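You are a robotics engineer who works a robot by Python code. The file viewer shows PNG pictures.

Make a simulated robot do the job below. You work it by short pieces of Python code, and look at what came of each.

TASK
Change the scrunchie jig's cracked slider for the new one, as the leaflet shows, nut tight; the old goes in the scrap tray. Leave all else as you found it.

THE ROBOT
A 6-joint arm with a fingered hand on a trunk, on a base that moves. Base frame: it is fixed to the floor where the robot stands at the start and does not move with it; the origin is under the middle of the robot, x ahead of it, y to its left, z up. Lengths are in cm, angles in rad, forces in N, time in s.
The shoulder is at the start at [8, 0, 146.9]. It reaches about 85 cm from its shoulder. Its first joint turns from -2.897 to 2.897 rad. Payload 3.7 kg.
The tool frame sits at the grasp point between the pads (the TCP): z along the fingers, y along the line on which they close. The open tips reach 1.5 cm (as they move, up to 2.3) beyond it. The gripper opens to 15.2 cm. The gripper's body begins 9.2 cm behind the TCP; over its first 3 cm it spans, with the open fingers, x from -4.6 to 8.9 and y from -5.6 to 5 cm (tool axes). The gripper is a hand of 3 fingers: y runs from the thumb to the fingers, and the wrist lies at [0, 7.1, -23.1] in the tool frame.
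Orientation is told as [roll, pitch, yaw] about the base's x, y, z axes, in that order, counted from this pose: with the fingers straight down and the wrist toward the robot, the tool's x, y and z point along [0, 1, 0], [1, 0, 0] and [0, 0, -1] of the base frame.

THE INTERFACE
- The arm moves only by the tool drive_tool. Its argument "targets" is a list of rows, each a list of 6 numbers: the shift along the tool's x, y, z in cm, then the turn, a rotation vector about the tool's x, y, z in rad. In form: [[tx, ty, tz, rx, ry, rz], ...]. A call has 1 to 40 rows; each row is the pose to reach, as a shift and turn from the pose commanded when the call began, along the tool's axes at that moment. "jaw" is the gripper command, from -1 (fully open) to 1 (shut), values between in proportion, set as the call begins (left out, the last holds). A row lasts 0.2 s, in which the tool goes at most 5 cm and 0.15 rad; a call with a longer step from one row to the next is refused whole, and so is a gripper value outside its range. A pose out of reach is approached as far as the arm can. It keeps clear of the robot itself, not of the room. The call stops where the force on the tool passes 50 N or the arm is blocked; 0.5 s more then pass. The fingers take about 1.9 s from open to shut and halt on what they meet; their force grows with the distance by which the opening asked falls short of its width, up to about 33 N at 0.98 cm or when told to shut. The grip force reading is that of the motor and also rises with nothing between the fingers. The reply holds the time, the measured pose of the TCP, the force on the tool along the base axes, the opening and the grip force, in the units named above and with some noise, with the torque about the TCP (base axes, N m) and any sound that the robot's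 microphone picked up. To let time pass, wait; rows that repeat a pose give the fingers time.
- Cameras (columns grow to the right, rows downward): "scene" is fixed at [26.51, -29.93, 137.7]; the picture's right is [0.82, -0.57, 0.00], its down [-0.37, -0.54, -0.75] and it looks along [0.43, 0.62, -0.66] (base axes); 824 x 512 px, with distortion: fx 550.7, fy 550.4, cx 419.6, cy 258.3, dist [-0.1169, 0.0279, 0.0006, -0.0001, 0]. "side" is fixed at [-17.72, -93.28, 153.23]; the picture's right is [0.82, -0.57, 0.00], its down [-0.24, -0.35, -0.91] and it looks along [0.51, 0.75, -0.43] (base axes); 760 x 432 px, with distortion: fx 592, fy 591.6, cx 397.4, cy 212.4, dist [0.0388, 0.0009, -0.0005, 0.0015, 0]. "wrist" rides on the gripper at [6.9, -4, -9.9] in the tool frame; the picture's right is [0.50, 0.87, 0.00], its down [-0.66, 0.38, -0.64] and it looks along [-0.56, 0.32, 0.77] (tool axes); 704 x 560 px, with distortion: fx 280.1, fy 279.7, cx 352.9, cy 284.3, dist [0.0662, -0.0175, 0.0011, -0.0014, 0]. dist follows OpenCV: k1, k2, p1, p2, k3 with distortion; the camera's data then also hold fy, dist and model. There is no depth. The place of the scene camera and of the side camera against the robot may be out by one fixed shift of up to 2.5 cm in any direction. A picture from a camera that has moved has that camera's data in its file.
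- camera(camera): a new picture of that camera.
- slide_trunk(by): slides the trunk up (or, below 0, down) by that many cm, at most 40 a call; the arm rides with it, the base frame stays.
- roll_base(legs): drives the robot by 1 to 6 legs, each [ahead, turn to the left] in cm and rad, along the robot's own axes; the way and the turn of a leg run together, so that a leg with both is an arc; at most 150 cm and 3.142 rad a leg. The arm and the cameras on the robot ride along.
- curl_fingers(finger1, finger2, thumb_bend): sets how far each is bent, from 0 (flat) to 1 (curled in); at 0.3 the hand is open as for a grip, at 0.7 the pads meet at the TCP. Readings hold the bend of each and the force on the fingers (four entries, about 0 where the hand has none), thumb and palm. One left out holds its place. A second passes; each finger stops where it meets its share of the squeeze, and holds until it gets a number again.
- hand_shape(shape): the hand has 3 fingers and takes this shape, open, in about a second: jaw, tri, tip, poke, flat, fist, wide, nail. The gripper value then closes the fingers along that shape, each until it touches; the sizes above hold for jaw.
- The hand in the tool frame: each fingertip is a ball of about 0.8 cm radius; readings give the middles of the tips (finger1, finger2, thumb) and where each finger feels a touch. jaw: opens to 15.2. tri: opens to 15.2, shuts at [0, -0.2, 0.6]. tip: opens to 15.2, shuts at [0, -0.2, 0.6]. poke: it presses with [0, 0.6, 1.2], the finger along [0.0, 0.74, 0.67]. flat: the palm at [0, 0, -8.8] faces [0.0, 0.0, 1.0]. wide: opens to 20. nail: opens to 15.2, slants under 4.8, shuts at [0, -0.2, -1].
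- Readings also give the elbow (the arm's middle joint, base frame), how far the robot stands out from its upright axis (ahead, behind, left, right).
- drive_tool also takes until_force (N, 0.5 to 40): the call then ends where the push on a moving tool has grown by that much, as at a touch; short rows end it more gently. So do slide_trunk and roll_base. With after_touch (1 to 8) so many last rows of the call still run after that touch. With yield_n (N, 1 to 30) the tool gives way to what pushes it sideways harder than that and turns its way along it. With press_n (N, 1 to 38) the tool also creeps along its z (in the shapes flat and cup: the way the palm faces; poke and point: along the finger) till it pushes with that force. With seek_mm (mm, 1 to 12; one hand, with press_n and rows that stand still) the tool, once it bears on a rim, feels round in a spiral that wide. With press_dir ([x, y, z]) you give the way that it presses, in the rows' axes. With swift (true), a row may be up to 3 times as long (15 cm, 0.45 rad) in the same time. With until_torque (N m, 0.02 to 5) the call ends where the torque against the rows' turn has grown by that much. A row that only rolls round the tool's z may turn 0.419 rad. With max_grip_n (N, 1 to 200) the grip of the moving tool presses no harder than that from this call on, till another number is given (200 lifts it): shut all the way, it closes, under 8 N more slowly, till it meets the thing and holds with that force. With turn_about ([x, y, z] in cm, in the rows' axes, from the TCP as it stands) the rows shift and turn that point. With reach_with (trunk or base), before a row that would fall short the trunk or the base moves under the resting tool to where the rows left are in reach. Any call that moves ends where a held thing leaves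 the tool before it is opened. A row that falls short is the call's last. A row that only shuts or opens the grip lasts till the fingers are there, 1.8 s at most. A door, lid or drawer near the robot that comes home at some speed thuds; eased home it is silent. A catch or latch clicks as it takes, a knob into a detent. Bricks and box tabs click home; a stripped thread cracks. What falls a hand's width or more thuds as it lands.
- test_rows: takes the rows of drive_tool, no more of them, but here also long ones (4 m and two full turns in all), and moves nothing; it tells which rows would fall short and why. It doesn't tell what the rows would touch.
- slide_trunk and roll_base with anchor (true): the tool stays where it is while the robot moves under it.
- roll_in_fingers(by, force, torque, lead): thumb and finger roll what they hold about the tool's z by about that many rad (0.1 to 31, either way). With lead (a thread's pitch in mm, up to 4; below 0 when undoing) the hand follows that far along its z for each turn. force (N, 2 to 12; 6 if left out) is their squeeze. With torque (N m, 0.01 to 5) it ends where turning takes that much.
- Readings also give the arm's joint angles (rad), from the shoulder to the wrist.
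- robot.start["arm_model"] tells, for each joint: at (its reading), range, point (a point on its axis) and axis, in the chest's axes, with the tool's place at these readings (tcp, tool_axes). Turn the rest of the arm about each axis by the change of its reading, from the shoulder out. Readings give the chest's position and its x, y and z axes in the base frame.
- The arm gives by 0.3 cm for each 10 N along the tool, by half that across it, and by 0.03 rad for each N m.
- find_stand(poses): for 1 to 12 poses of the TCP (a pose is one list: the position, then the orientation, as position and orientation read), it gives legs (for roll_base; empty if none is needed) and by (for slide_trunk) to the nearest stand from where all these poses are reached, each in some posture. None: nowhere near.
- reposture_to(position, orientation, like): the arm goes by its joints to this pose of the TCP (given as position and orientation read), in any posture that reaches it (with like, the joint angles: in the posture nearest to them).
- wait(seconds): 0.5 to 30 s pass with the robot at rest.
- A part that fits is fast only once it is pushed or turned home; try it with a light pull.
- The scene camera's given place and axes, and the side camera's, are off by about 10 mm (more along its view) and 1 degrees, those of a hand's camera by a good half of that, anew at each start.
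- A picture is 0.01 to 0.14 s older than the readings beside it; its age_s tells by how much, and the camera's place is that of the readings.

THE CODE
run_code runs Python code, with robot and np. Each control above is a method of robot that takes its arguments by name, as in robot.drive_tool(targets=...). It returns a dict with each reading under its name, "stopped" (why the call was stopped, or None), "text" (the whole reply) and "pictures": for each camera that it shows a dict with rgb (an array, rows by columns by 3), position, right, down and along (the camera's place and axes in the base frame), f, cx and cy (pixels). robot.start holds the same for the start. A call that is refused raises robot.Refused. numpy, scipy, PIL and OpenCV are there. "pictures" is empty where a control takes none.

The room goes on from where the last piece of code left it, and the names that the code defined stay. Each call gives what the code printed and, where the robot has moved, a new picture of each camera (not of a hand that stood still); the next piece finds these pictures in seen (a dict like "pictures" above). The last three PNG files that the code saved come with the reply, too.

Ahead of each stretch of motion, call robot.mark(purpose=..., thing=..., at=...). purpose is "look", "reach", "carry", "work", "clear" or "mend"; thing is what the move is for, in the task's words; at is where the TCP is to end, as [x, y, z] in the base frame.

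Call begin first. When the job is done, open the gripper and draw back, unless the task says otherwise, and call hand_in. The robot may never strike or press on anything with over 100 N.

Request:
begin()

```text
The code runs in /workdir/runs/start0.
clock: 0.0
position: [32.67, 4.22, 79.79]
orientation: [-0.001, 0.0, 0.001]
contact_force: [-0.7, -1.2, 0.6]
moment: [-0.02, 0.02, -0.02]
grip_width: 15.19
finger_force: 0.1
shape: jaw
bend: [0.3, 0.3, 0.3]
finger forces: [0.0, 0.0, 0.0, 0.1, 0.1, 0.1]
fingertips: [[7.32, 4.17, 0.62], [-7.36, 4.18, 0.58], [0.01, -8.51, 0.57]]
joint angles: [-0.134, 0.127, 0.0, 1.161, 0.094, -1.981, 0.14]
elbow: [15.65, 0.74, 113.49]
trunk travel left (down, up): [-83.0, 1.0]
robot x, y, heading: [0.14, -0.06, 0.004]
stands out: [45.1, 26.8, 30.4, 30.4]
chest position: [-0.01, 0.07, 146.96]
chest axes: [[1.0, 0.0, 0.0], [0.0, 1.0, 0.0], [0.0, 0.0, 1.0]]
at 0 s; pictures: scene, wrist, side
```

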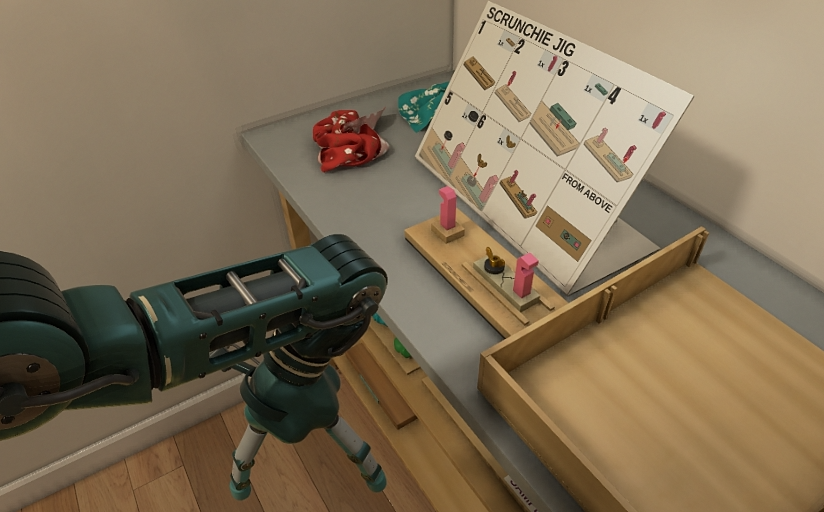

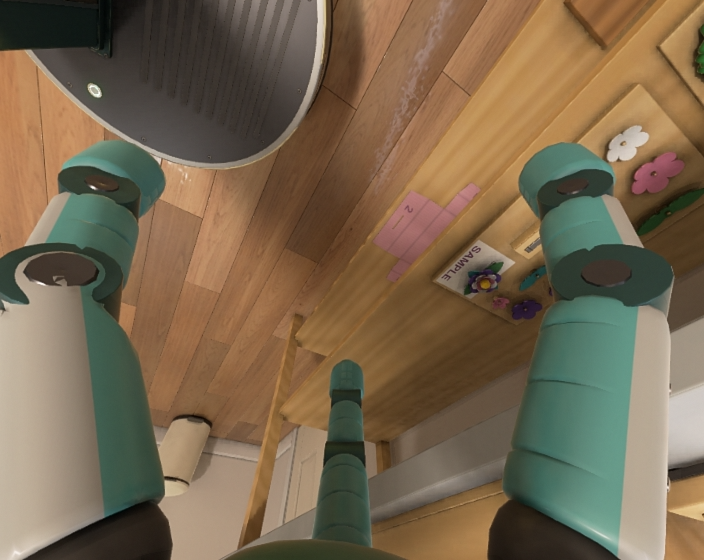

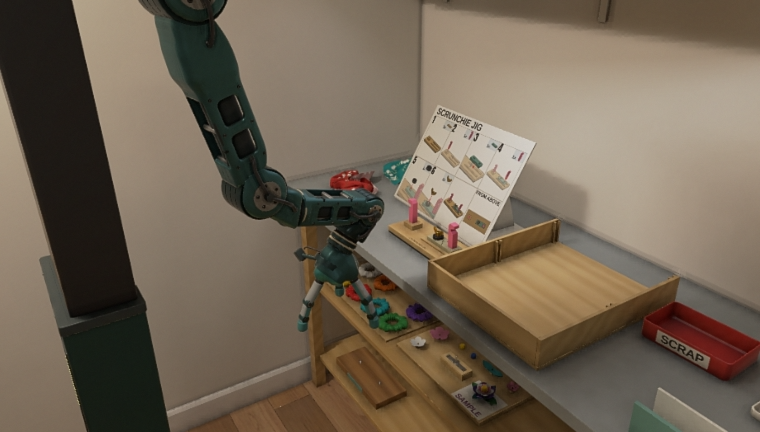

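```python
from PIL import Image
import cv2, json
print(robot.start.keys())
print({k:v for k,v in robot.start.items() if k not in('pictures','text')})
P=robot.start['pictures']
for k,v in P.items():
    print(k,{a:b for a,b in v.items() if a!='rgb'})
def crop(p,x0,y0,x1,y1,s,name):
    im=Image.fromarray(p['rgb'] if isinstance(p,dict) else p).crop((x0,y0,x1,y1))
    im=im.resize((int((x1-x0)*s),int((y1-y0)*s)),Image.LANCZOS); im.save(name)
crop(P['scene'],400,0,710,300,4,'a.png')
crop(P['scene'],390,170,600,350,6,'b.png')
crop(P['side'],370,90,760,432,3,'c.png')
```

```text
dict_keys(['stopped', 'text', 'clock', 'position', 'orientation', 'contact_force', 'moment', 'grip_width', 'finger_force', 'shape', 'bend', 'finger forces', 'fingertips', 'joint angles', 'elbow', 'trunk travel left (down, up)', 'robot x, y, heading', 'stands out', 'chest position', 'chest axes', 'pictures', 'arm_model'])
{'stopped': None, 'clock': 0.0, 'position': [32.67, 4.22, 79.79], 'orientation': [-0.001, 0.0, 0.001], 'contact_force': [-0.7, -1.2, 0.6], 'moment': [-0.02, 0.02, -0.02], 'grip_width': 15.19, 'finger_force': 0.1, 'shape': 'jaw', 'bend': [0.3, 0.3, 0.3], 'finger forces': [0.0, 0.0, 0.0, 0.1, 0.1, 0.1], 'fingertips': [[7.32, 4.17, 0.62], [-7.36, 4.18, 0.58], [0.01, -8.51, 0.57]], 'joint angles': [-0.134, 0.127, 0.0, 1.161, 0.094, -1.981, 0.14], 'elbow': [15.65, 0.74, 113.49], 'trunk travel left (down, up)': [-83.0, 1.0], 'robot x, y, heading': [0.14, -0.06, 0.004], 'stands out': [45.1, 26.8, 30.4, 30.4], 'chest position': [-0.01, 0.07, 146.96], 'chest axes': [[1.0, 0.0, 0.0], [0.0, 1.0, 0.0], [0.0, 0.0, 1.0]], 'arm_model': {'at': [-0.13369, 0.12723, 0.0, 1.16134, 0.09338, -1.98077, 0.1398], 'range': [[-2.86234, 2.86234], [-1.15192, 2.16421], [0.0, 0.0], [0.03491, 2.56563], [-2.86234, 2.86234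], [-2.00713, 0.95993], [-3.00197, 3.00197]], 'point': [[8.0, 0.0, 9.83], [8.0, 0.0, 0.01], [9.29, 0.17, -10.15], [15.74, 1.04, -33.4], [22.74, 1.98, -39.1], [39.68, 4.26, -44.06], [35.18, 4.26, -49.42]], 'axis': [[0.0, 0.0, -1.0], [0.1332, -0.9911, 0.0], [0.0, 0.0, 0.0], [0.1332, -0.9911, 0.0], [0.9519, 0.128, -0.2785], [0.1069, -0.9902, -0.0896], [-0.6428, -0.0001, -0.766]], 'slides': [False, False, False, False, False, False, False], 'tcp': [32.61, 4.26, -67.12], 'tool_axes': [[-0.0001, 1.0, 0.0], [1.0, 0.0001, 0.0], [0.0, 0.0, -1.0]]}}
scene {'position': array([ 26.51, -29.93, 137.7 ]), 'right': array([ 0.8235, -0.5673,  0.    ]), 'down': array([-0.3727, -0.541 , -0.7539]), 'along': array([ 0.4277,  0.6209, -0.657 ]), 'f': 550.7, 'cx': 419.6, 'cy': 258.3, 'fy': 550.4, 'dist': array([-1.169e-01,  2.790e-02,  6.000e-04, -1.000e-04,  0.000e+00]), 'model': 'radial', 'age_s': 0.09}
wrist {'position': array([28.74, 11.19, 89.8 ]), 'right': array([8.664e-01, 4.993e-01, 5.000e-04]), 'down': array([ 0.3815, -0.6627,  0.6444]), 'along': array([ 0.3221, -0.5581, -0.7647]), 'f': 280.1, 'cx': 352.9, 'cy': 284.3, 'fy': 279.7, 'dist': array([ 0.0662, -0.0175,  0.0011, -0.0014,  0.    ]), 'model': 'radial', 'age_s': 0.022}
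side {'position': array([-17.72, -93.28, 153.23]), 'right': array([ 0.824 , -0.5666,  0.    ]), 'down': array([-0.2409, -0.3503, -0.9052]), 'along': array([ 0.5128,  0.7458, -0.4251]), 'f': 592.0, 'cx': 397.4, 'cy': 212.4, 'fy': 591.6, 'dist': array([ 0.0388,  0.0009, -0.0005,  0.0015,  0.    ]), 'model': 'radial', 'age_s': 0.072}
at 0 s; pictures: a.png, b.png, c.png
```

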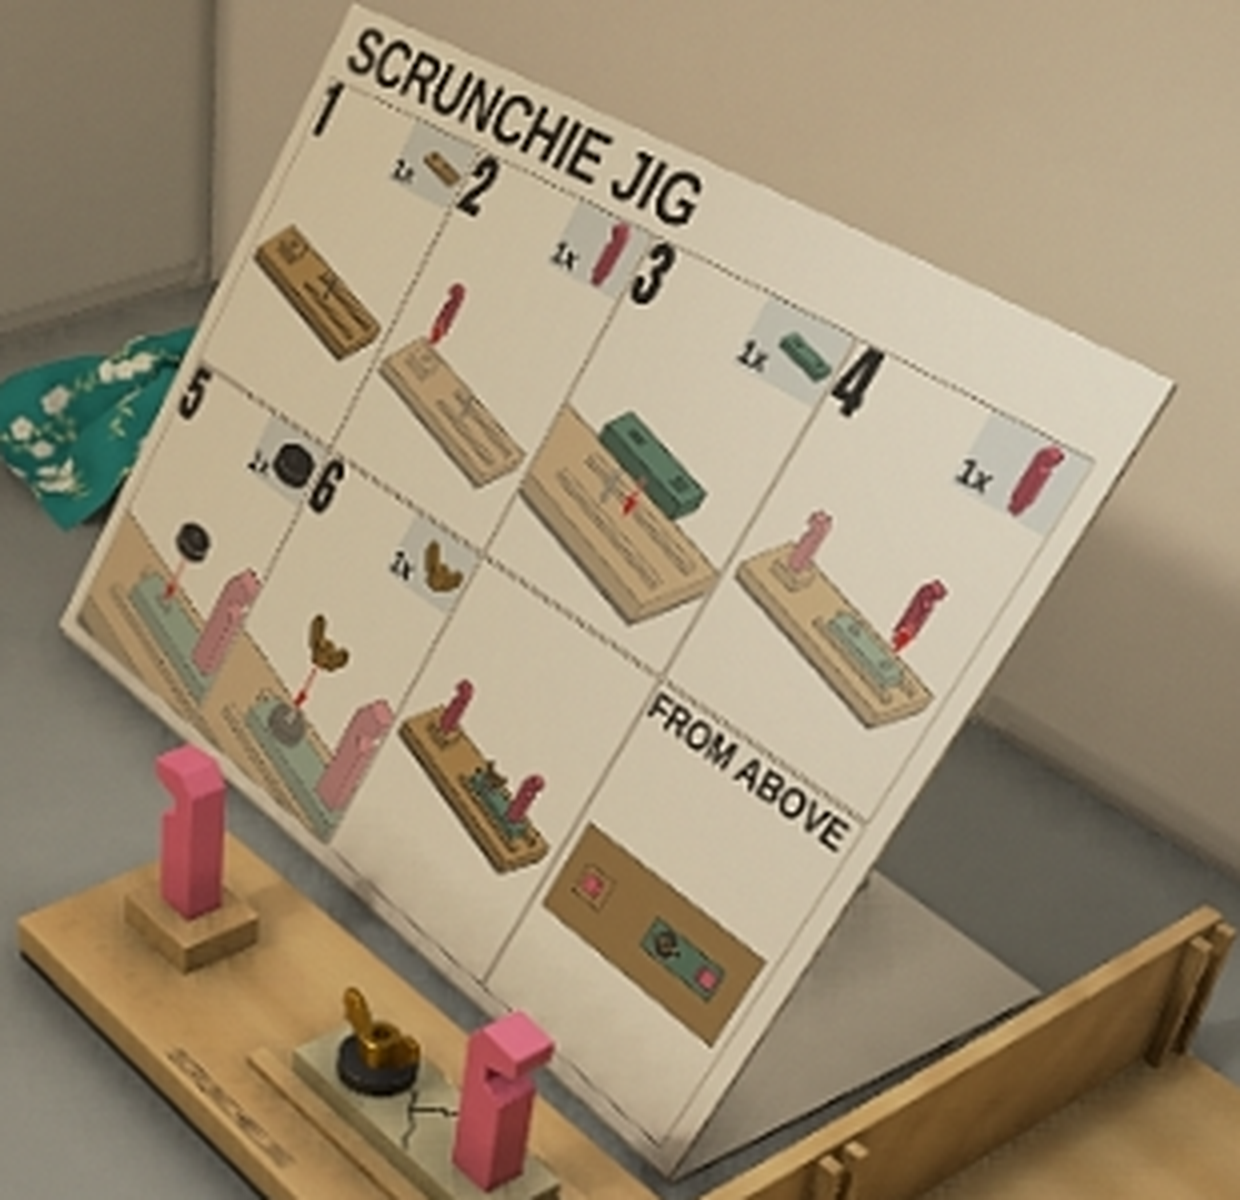

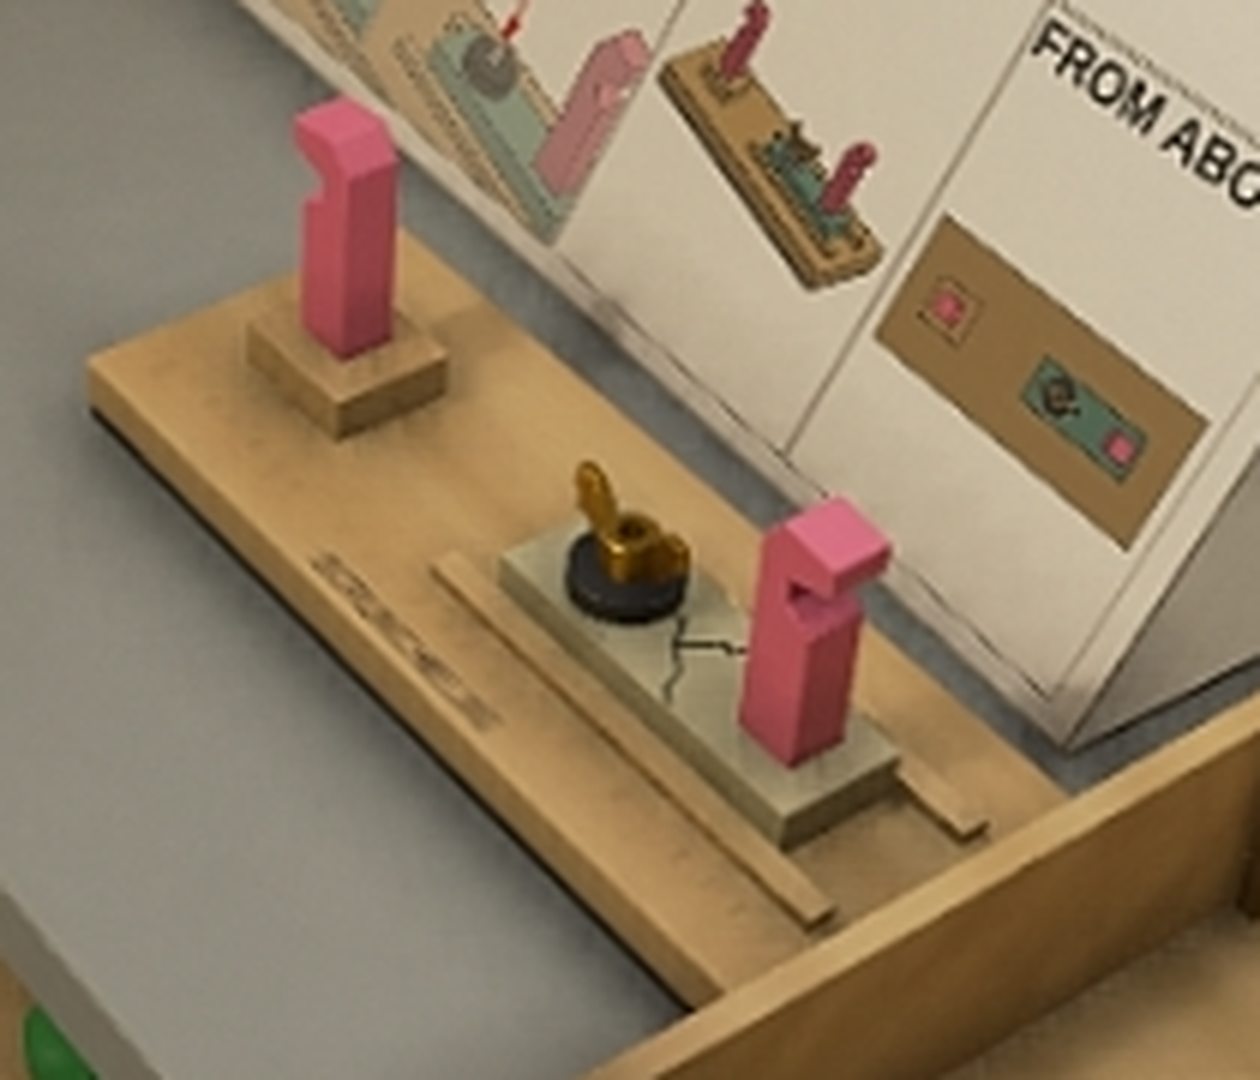

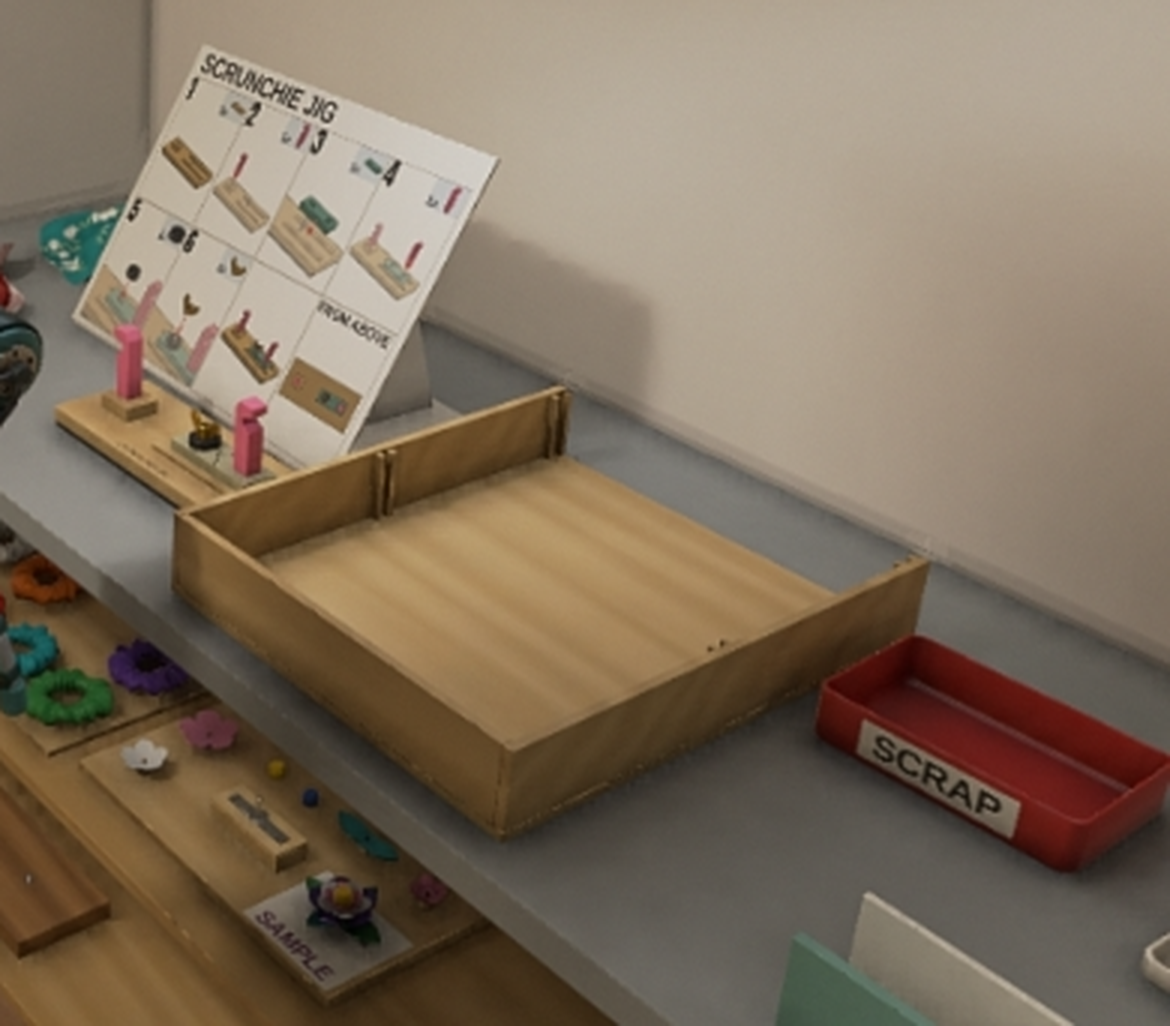

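```python
def avg(cam,n=8):
    ps=[robot.camera(camera=cam)['pictures'][cam] for i in range(n)]
    p=dict(ps[-1]); p['rgb']=np.clip(np.mean([q['rgb'].astype(float) for q in ps],0)+.5,0,255).astype(np.uint8); return p
S0=avg('scene'); D0=avg('side')
def K(p): return np.array([[p['f'],0,p['cx']],[0,p['fy'],p['cy']],[0,0,1.]])
def Rm(p):
    R=np.array([p['right'],p['down'],p['along']],float); u,s,vt=np.linalg.svd(R); return u@vt
def ray(p,u,v):
    n=cv2.undistortPointsIter(np.array([[[u,v]]],float),K(p),np.array(p['dist'],float),None,None,(3,100,1e-10))[0,0]
    d=Rm(p).T@np.array([n[0],n[1],1]); return np.array(p['position'],float),d/np.linalg.norm(d)
def proj(p,X):
    X=np.atleast_2d(np.array(X,float)); c=(X-p['position'])@Rm(p).T
    return cv2.projectPoints(c,np.zeros(3),np.zeros(3),K(p),np.array(p['dist'],float))[0][:,0]
def tri(*obs):
    A=np.zeros((3,3));b=np.zeros(3);rs=[]
    for p,u,v in obs:
        o,d=ray(p,u,v);M=np.eye(3)-np.outer(d,d);A+=M;b+=M@o;rs.append((o,M))
    X=np.linalg.solve(A,b); return X.round(2),[round(float(np.linalg.norm(M@(X-o))),2) for o,M in rs]
def onz(p,u,v,z):
    o,d=ray(p,u,v); return (o+d*(z-o[2])/d[2]).round(2)
def c2(x,y,x0,y0,s): return (x0+(x+.5)/s-.5,y0+(y+.5)/s-.5)
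pairs={'leaf TL':(c2(355,5,400,0,4),c2(204,46,370,90,3)),
'leaf TR':(c2(1175,383,400,0,4),c2(499,157,370,90,3)),
'leaf BL':(c2(62,627,400,0,4),c2(73,317,370,90,3)),
'board FL top':(c2(88,362,390,170,6),c2(55,408,370,90,3)),
'post1 top':(c2(338,118,390,170,6),c2(128,328,370,90,3)),
'post2 top':(c2(838,535,390,170,6),c2(252,404,370,90,3)),
'nut':(c2(632,528,390,170,6),c2(206,424,370,90,3)),
'drawer FL top':((481,353),c2(175,514,370,90,3)),
'drawer BL top':((703,228),c2(562,387,370,90,3)),
'table corner':((238,131),(287,182))}
for k,(a,b) in pairs.items(): print(k,tri((S0,*a),(D0,*b)))
crop(S0,0,0,824,512,2,'a.png');crop(D0,0,0,760,432,2,'b.png')
crop(D0,600,280,760,432,7,'c.png')
```

```text
leaf TL (array([ 95.07,  48.22, 107.28]), [2.0, 2.0])
leaf TR (array([ 91.09,   3.34, 107.74]), [1.52, 1.52])
leaf BL (array([91.53, 67.06, 68.84]), [0.39, 0.39])
board FL top (array([69.24, 37.6 , 75.07]), [0.29, 0.29])
post1 top (array([75.66, 34.06, 83.48]), [0.45, 0.45])
post2 top (array([71.23,  9.39, 86.87]), [0.91, 0.91])
nut (array([72.28, 17.02, 81.29]), [0.71, 0.71])
drawer FL top (array([57.1 ,  1.94, 83.97]), [0.53, 0.53])
drawer BL top (array([98.07, -0.97, 86.23]), [1.59, 1.59])
table corner (array([55.36, 80.11, 79.6 ]), [1.87, 1.87])
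at 0 s; pictures: a.png, b.png, c.png
```

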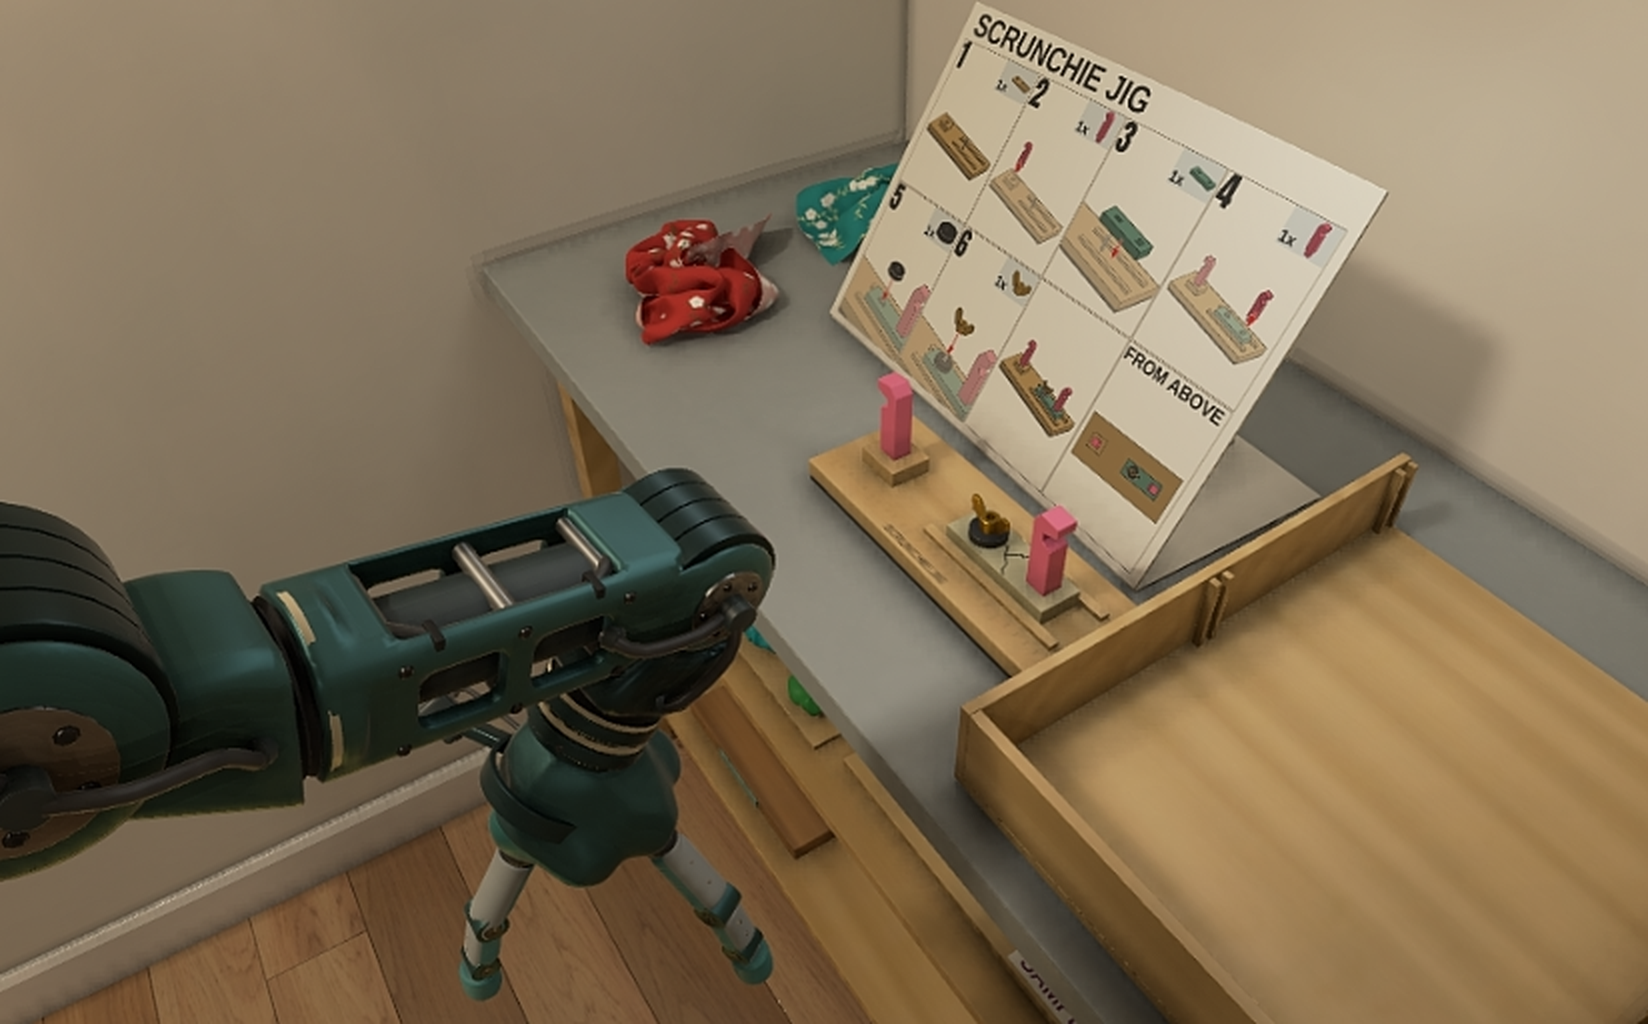

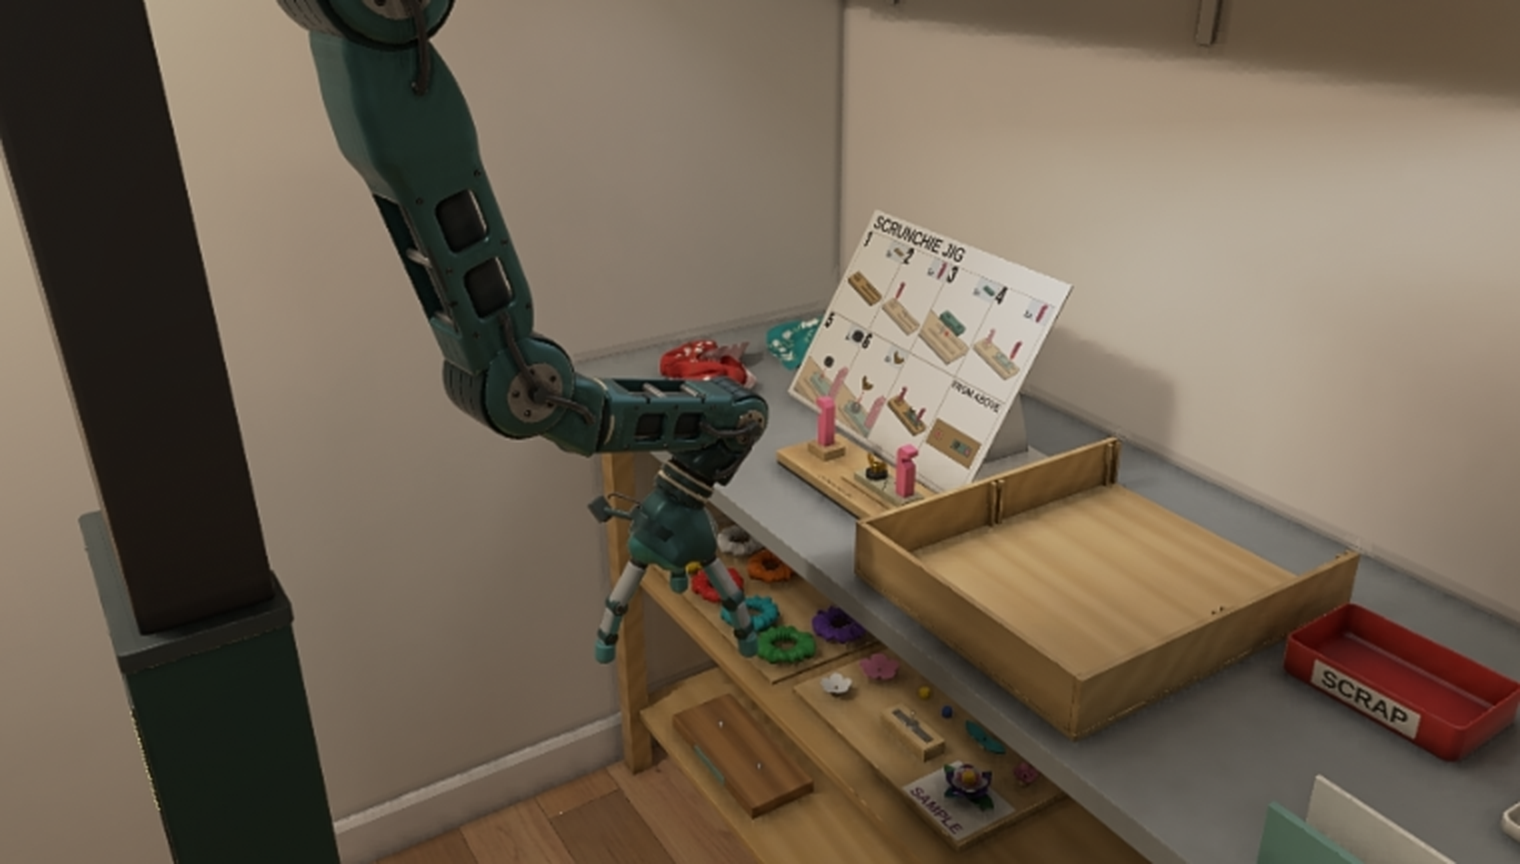

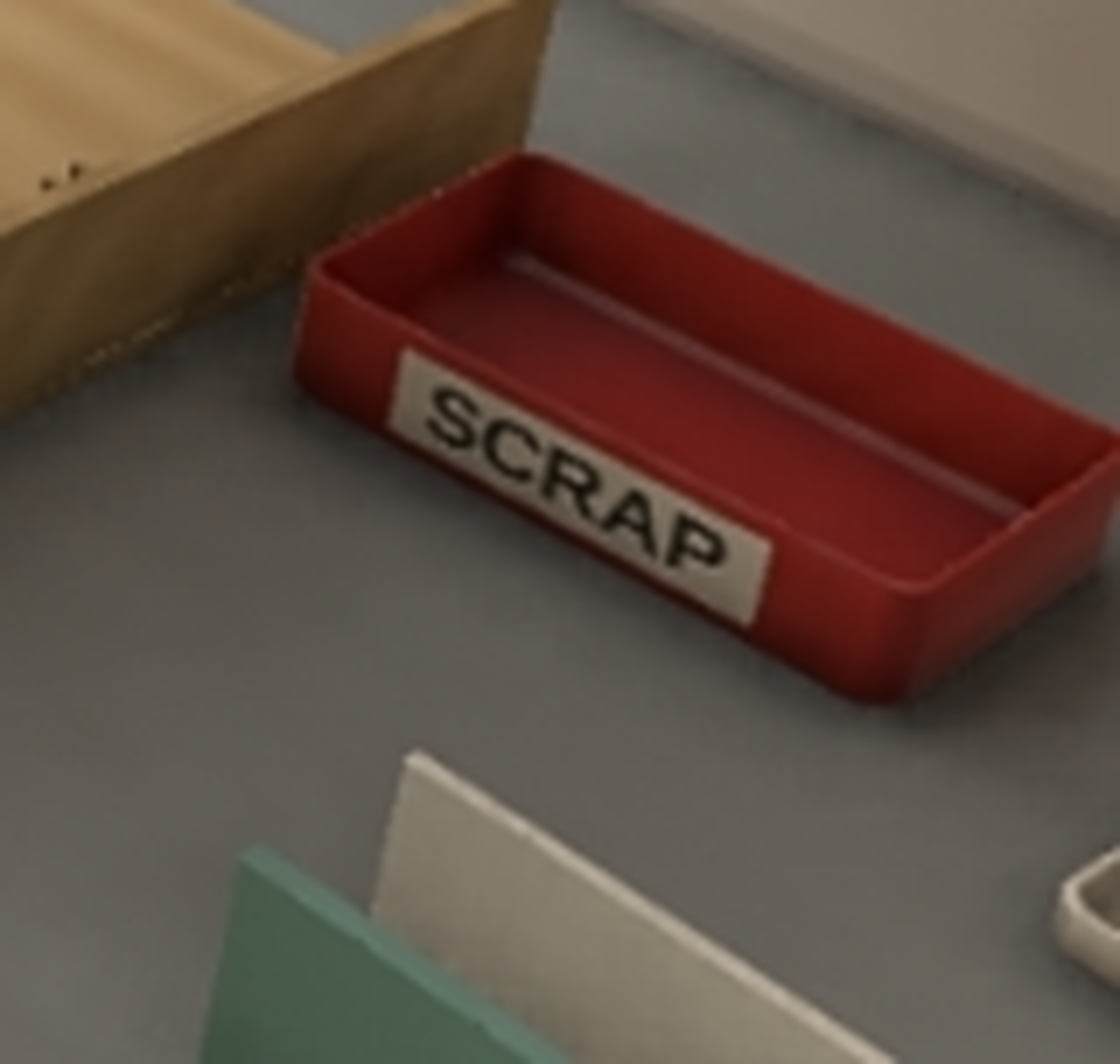

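```python
from scipy.spatial.transform import Rotation as Rot
from PIL import ImageDraw
R0=np.array([[0,1,0],[1,0,0],[0,0,-1.]]).T
def Rtool(o): return Rot.from_euler('xyz',o).as_matrix()@R0
def tips(r): return np.array(r['position'])+np.array(r['fingertips'])@Rtool(r['orientation']).T
def cropm(p,x0,y0,x1,y1,s,name,pts=None,col='red',grid=0):
    im=Image.fromarray(p['rgb']).crop((x0,y0,x1,y1)).resize((int((x1-x0)*s),int((y1-y0)*s)),Image.BICUBIC)
    d=ImageDraw.Draw(im)
    if grid:
        for x in range(-(-x0//grid)*grid,x1,grid):
            X=(x-x0+.5)*s-.5; d.line([(X,0),(X,8)],fill='yellow'); d.text((X+2,8),str(x),fill='yellow')
        for y in range(-(-y0//grid)*grid,y1,grid):
            Y=(y-y0+.5)*s-.5; d.line([(0,Y),(8,Y)],fill='yellow'); d.text((10,Y-5),str(y),fill='yellow')
    if pts is not None:
        for u,v in proj(p,pts):
            X=(u-x0+.5)*s-.5;Y=(v-y0+.5)*s-.5
            d.line([(X-6,Y),(X+6,Y)],fill=col);d.line([(X,Y-6),(X,Y+6)],fill=col)
    im.save(name)
T=tips(robot.start);print(T,proj(S0,T),proj(D0,T))
cropm(S0,200,330,420,512,5,'a.png',T,grid=20);cropm(D0,270,220,410,350,7,'b.png',T,grid=20)
for z in (74,76,78):
    print(z)
    for k,a,b in [('table corner',(240,133),(289,183)),('drawer FL bot',(478,388),(427,285)),('leaf BL',(416,157),(394,195)),('board FL bot',(405,238),(388,231))]:
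        print('  ',k,onz(S0,*a,z),onz(D0,*b,z))
    for k,b in [('drawer FR bot',(537,368)),('scrap FL',(642,334)),('scrap FR',(725,380)),('dish',(752,415)),('table edge',(582,431))]:
        print('  ',k,onz(D0,*b,z))
W0=P['wrist']
print('base edge',[onz(W0,u,v,z) for u,v,z in [(330,30,20),(320,90,20),(280,150,20),(220,168,20)]])
print('shelf leg',onz(W0,297,318,0))
cropm(W0,0,0,704,560,2,'c.png',T,grid=50)
```

```text
[[36.83267854 11.54354268 79.16268031]
 [36.85735849 -3.13639264 79.21736029]
 [24.15999483  4.22091999 79.21999029]] [[300.54580822 399.65661255]
 [359.10295443 491.36335993]
 [226.5099193  498.29066655]] [[335.28268439 286.28478732]
 [368.8878673  316.48276783]
 [299.61569731 319.65483205]]
74
   table corner [58.3  93.63 74.  ] [60.22 87.38 74.  ]
   drawer FL bot [59.06  2.97 74.  ] [59.78  6.41 74.  ]
   leaf BL [86.96 59.24 74.  ] [84.71 57.7  74.  ]
   board FL bot [68.99 36.47 74.  ] [68.25 36.65 74.  ]
   drawer FR bot [ 59.23 -30.88  74.  ]
   scrap FL [ 86.37 -35.75  74.  ]
   scrap FR [ 86.8  -53.55  74.  ]
   dish [ 81.72 -61.18  74.  ]
   table edge [ 53.38 -46.91  74.  ]
76
   table corner [57.3  89.75 76.  ] [58.25 82.82 76.  ]
   drawer FL bot [58.04  1.94 76.  ] [57.83  3.9  76.  ]
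   leaf BL [85.06 56.44 76.  ] [82.13 53.89 76.  ]
   board FL bot [67.66 34.39 76.  ] [66.08 33.37 76.  ]
   drawer FR bot [ 57.29 -32.46  76.  ]
   scrap FL [ 83.75 -37.2   76.  ]
   scrap FR [ 84.16 -54.56  76.  ]
   dish [ 79.21 -61.99  76.  ]
   table edge [ 51.58 -48.08  76.  ]
78
   table corner [56.3  85.87 78.  ] [56.29 78.26 78.  ]
   drawer FL bot [57.02  0.91 78.  ] [55.87  1.38 78.  ]
   leaf BL [83.16 53.64 78.  ] [79.54 50.08 78.  ]
   board FL bot [66.33 32.3  78.  ] [63.91 30.09 78.  ]
   drawer FR bot [ 55.34 -34.03  78.  ]
   scrap FL [ 81.12 -38.65  78.  ]
   scrap FR [ 81.52 -55.56  78.  ]
   dish [ 76.7 -62.8  78. ]
   table edge [ 49.79 -49.25  78.  ]
base edge [array([24.57, 10.33, 20.  ]), array([26.71,  1.55, 20.  ]), array([ 23.56, -13.14,  20.  ]), array([ 12.8 , -24.14,  20.  ])]
shelf leg [ 54.31 -85.04   0.  ]
at 0 s; pictures: a.png, b.png, c.png
```

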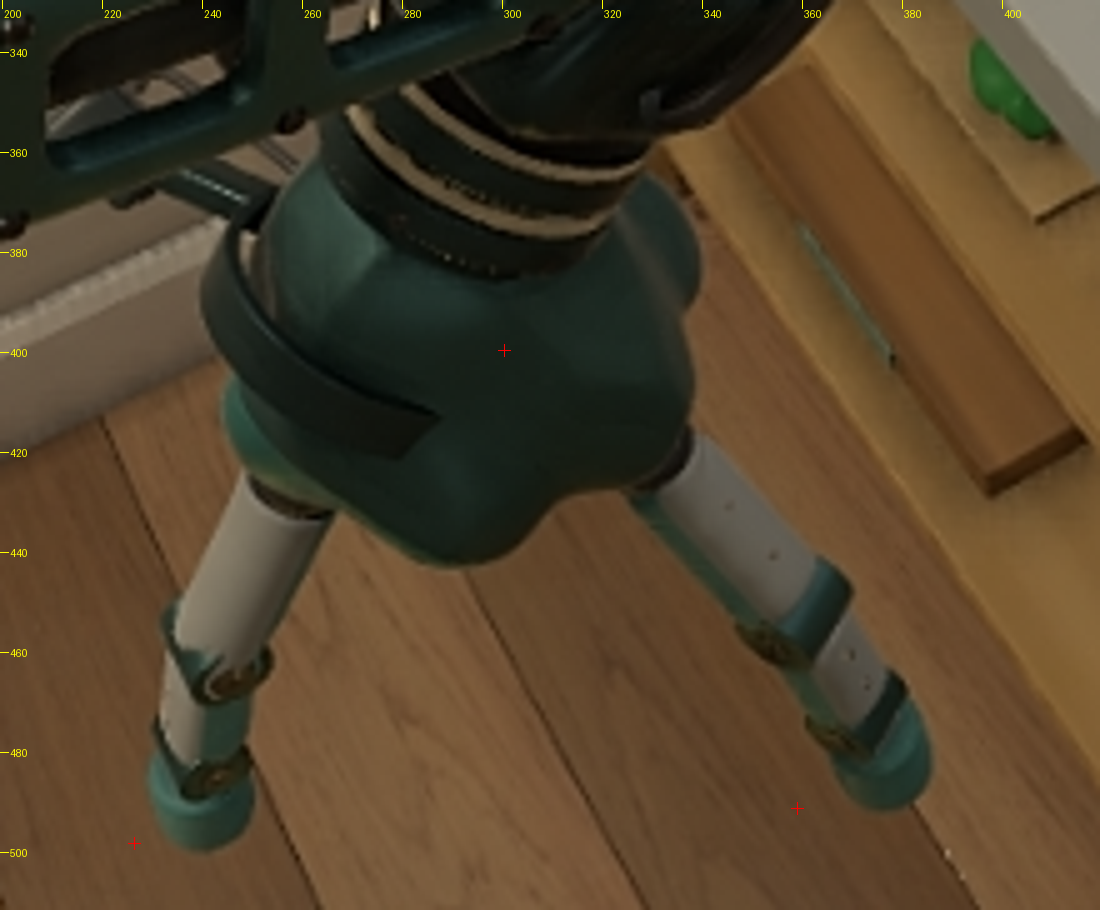

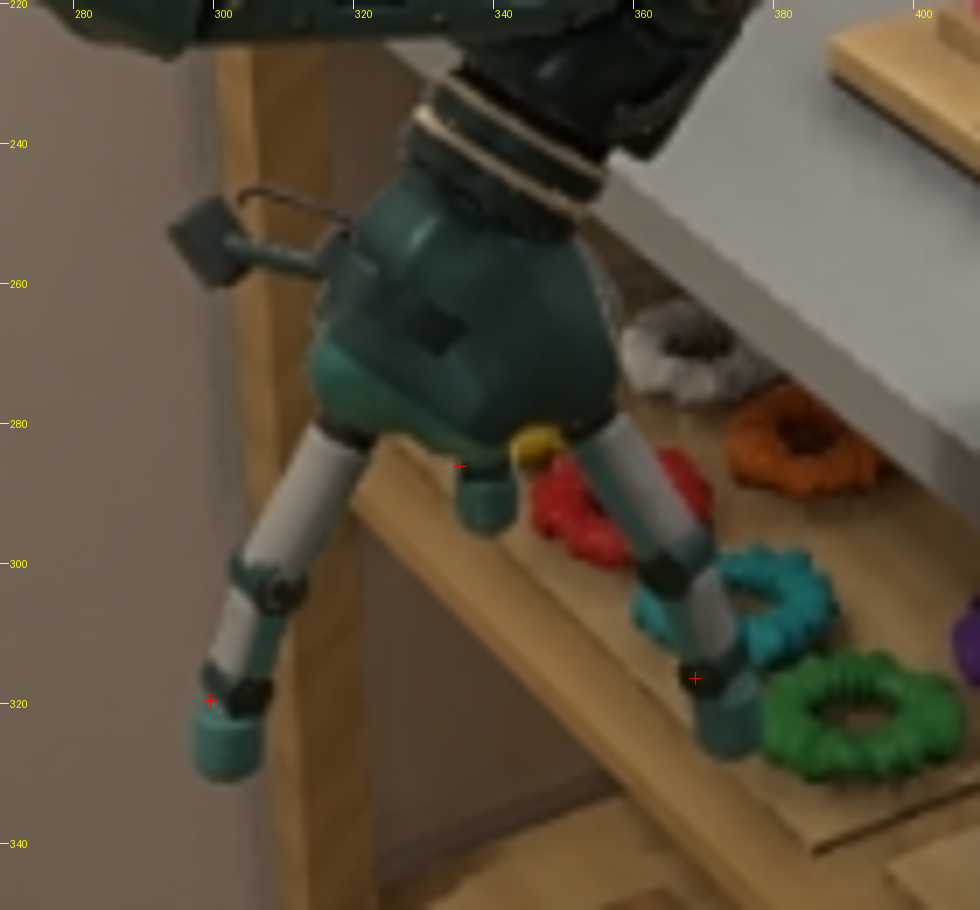

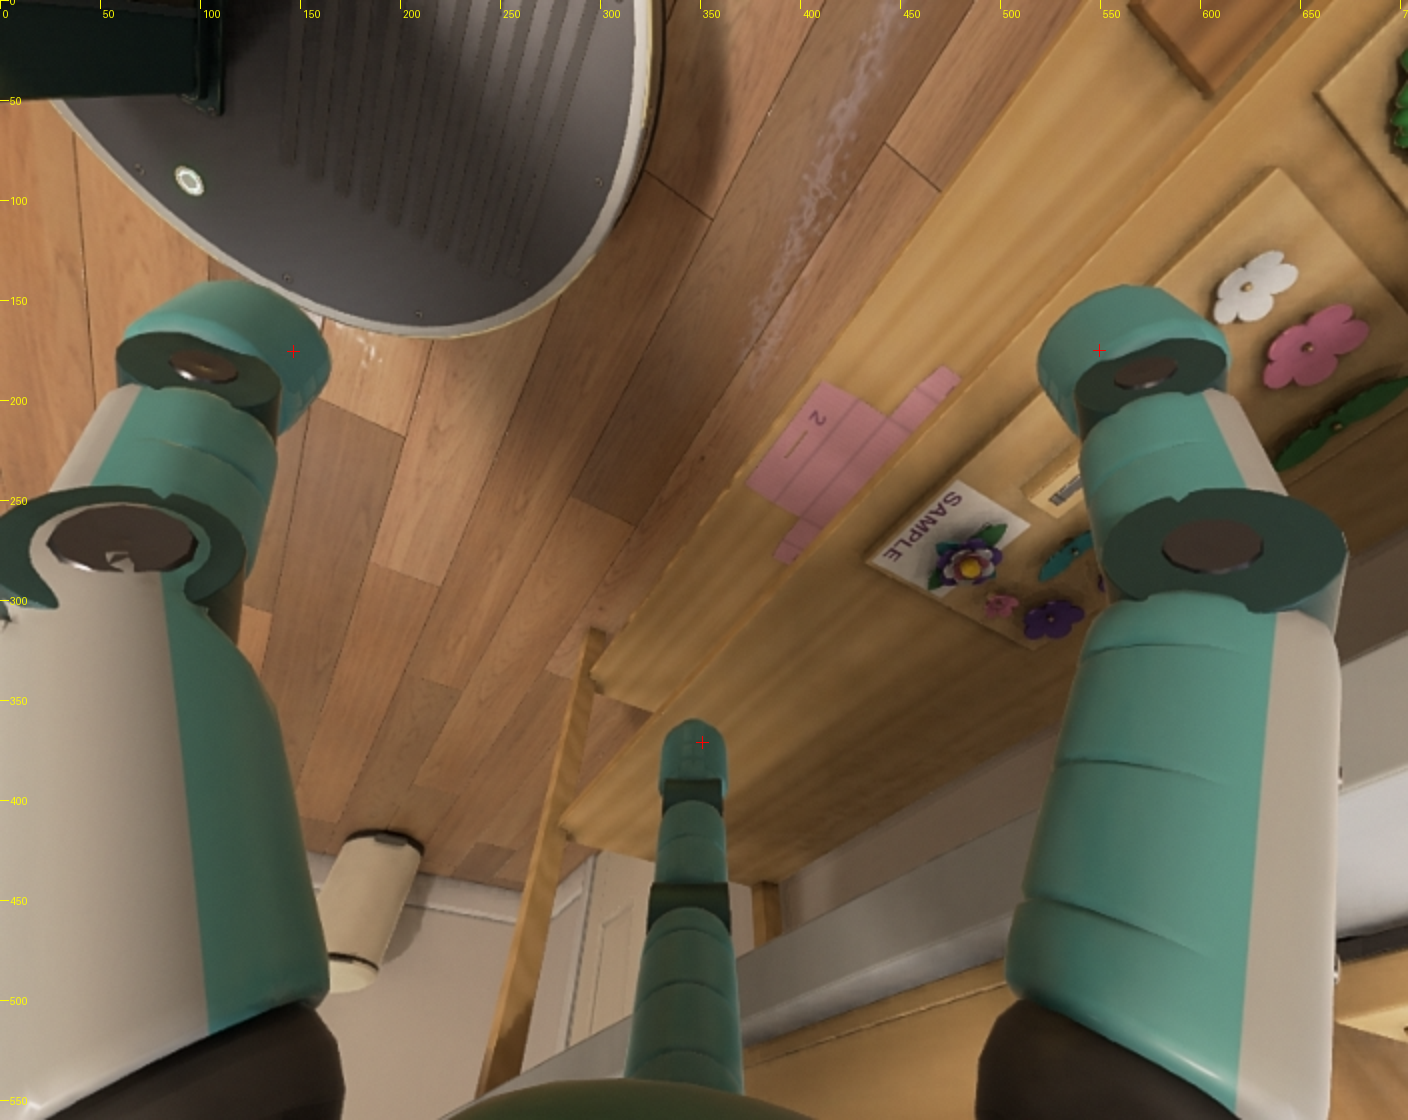

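```python
from scipy.optimize import least_squares
AM=robot.start['arm_model']
q0=np.array(AM['at']);PT=np.array(AM['point']);AX=np.array(AM['axis']);RG=np.array(AM['range'])
def fk(q,full=False):
    R=np.eye(3);t=np.zeros(3);pts=[]
    for i in range(7):
        pts.append(R@PT[i]+t)
        if i==2: continue
        Ri=Rot.from_rotvec(AX[i]/np.linalg.norm(AX[i])*(q[i]-q0[i])).as_matrix()
        t=t+R@(PT[i]-Ri@PT[i]);R=R@Ri
    o=(R@np.array(AM['tcp'])+t,R@np.array(AM['tool_axes']).T)
    return o+(pts,) if full else o
idx=[0,1,3,4,5,6]
def ik(pos,ori,base,zc,qi=None):
    Rb=Rot.from_euler('z',base[2]).as_matrix();p=Rb.T@(np.array(pos,float)-[base[0],base[1],zc]);Rt=Rb.T@Rtool(ori)
    if qi is None:
        a=np.arctan2(p[1],p[0]-8); rel=(ori[2]-base[2]-a+np.pi)%(2*np.pi)-np.pi
        qi=np.array([-a,0.9,0,0.6,0.5*np.sin(rel),-1.3,-rel*.9])
    def f(x):
        q=np.zeros(7);q[idx]=x;P_,R_=fk(q);return np.r_[P_-p,20*Rot.from_matrix(R_@Rt.T).as_rotvec()]
    s=least_squares(f,np.clip(np.array(qi)[idx],RG[idx,0]+1e-3,RG[idx,1]-1e-3),bounds=(RG[idx,0],RG[idx,1]))
    q=np.zeros(7);q[idx]=s.x;return q.round(2),round(float(np.linalg.norm(s.fun)),2)
for zc in (135,125,115,105):
    print('zc',zc)
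    for d in (42,50,58,63):
        print('  d',d,[ (y,ik([8+d,0,80],[0,0,np.radians(y)],[0,0,0],zc)[1]) for y in (0,30,60,90,120,150)])
for y in (0,30,60,90,120,150,-60,-120): print(y,ik([58,0,80],[0,0,np.radians(y)],[0,0,0],122))
print(robot.find_stand(poses=[[71,17,80,0,0,0],[71,10,90,0,0,0]]))
print(robot.find_stand(poses=[[71,17,80,0,0,2.1],[84,-44,85,0,0,2.1],[80,-66,78,0,0,2.1]]))
```

```text
zc 135
  d 42 [(0, 1.11), (30, 1.12), (60, 0.0), (90, 0.0), (120, 0.0), (150, 0.0)]
  d 50 [(0, 3.06), (30, 2.6), (60, 1.28), (90, 0.0), (120, 0.0), (150, 0.0)]
  d 58 [(0, 7.76), (30, 7.29), (60, 5.98), (90, 4.07), (120, 1.98), (150, 0.24)]
  d 63 [(0, 10.82), (30, 10.36), (60, 9.06), (90, 7.2), (120, 5.19), (150, 3.57)]
zc 125
  d 42 [(0, 4.32), (30, 4.73), (60, 6.14), (90, 0.0), (120, 0.0), (150, 0.0)]
  d 50 [(0, 0.28), (30, 0.03), (60, 0.32), (90, 0.0), (120, 0.0), (150, 0.0)]
  d 58 [(0, 5.11), (30, 4.6), (60, 3.18), (90, 1.12), (120, 0.0), (150, 0.0)]
  d 63 [(0, 8.2), (30, 7.7), (60, 6.28), (90, 4.24), (120, 2.04), (150, 0.25)]
zc 115
  d 42 [(0, 10.03), (30, 9.07), (60, 8.44), (90, 4.71), (120, 0.0), (150, 0.0)]
  d 50 [(0, 3.79), (30, 2.62), (60, 3.33), (90, 1.17), (120, 0.0), (150, 0.0)]
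  d 58 [(0, 3.56), (30, 2.95), (60, 1.45), (90, 0.0), (120, 0.0), (150, 0.0)]
  d 63 [(0, 6.63), (30, 6.09), (60, 4.59), (90, 2.45), (120, 0.16), (150, 0.0)]
zc 105
  d 42 [(0, 15.99), (30, 14.1), (60, 11.41), (90, 11.53), (120, 4.29), (150, 2.39)]
  d 50 [(0, 9.57), (30, 7.63), (60, 4.71), (90, 5.21), (120, 0.56), (150, 0.0)]
  d 58 [(0, 5.13), (30, 3.31), (60, 0.74), (90, 0.0), (120, 0.0), (150, 0.0)]
  d 63 [(0, 6.28), (30, 5.55), (60, 3.92), (90, 1.73), (120, 0.0), (150, 0.0)]
0 (array([-0.  ,  1.24,  0.  ,  0.03, -0.  , -1.98, -0.  ]), 0.18)
30 (array([-0.06,  1.23,  0.  ,  0.03, -0.31, -1.92, -0.47]), 0.68)
60 (array([-0.11,  0.96,  0.  ,  0.62, -0.61, -2.01, -1.1 ]), 1.74)
90 (array([-0.14,  0.7 ,  0.  ,  1.2 , -0.74, -1.91, -1.68]), 0.0)
120 (array([-0.13,  0.58,  0.  ,  1.42, -0.64, -1.67, -2.14]), 0.0)
150 (array([-0.08,  0.5 ,  0.  ,  1.57, -0.38, -1.47, -2.62]), 0.0)
-60 (array([ 0.11,  0.96,  0.  ,  0.62,  0.61, -2.01,  1.1 ]), 1.74)
-120 (array([ 0.13,  0.58,  0.  ,  1.42,  0.64, -1.67,  2.14]), 0.0)
{'stopped': None, 'text': 'legs: None\nby: None', 'legs': None, 'by': None, 'pictures': {}}
{'stopped': None, 'text': 'legs: None\nby: None', 'legs': None, 'by': None, 'pictures': {}}
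at 0 s; pictures: scene, wrist, side
```

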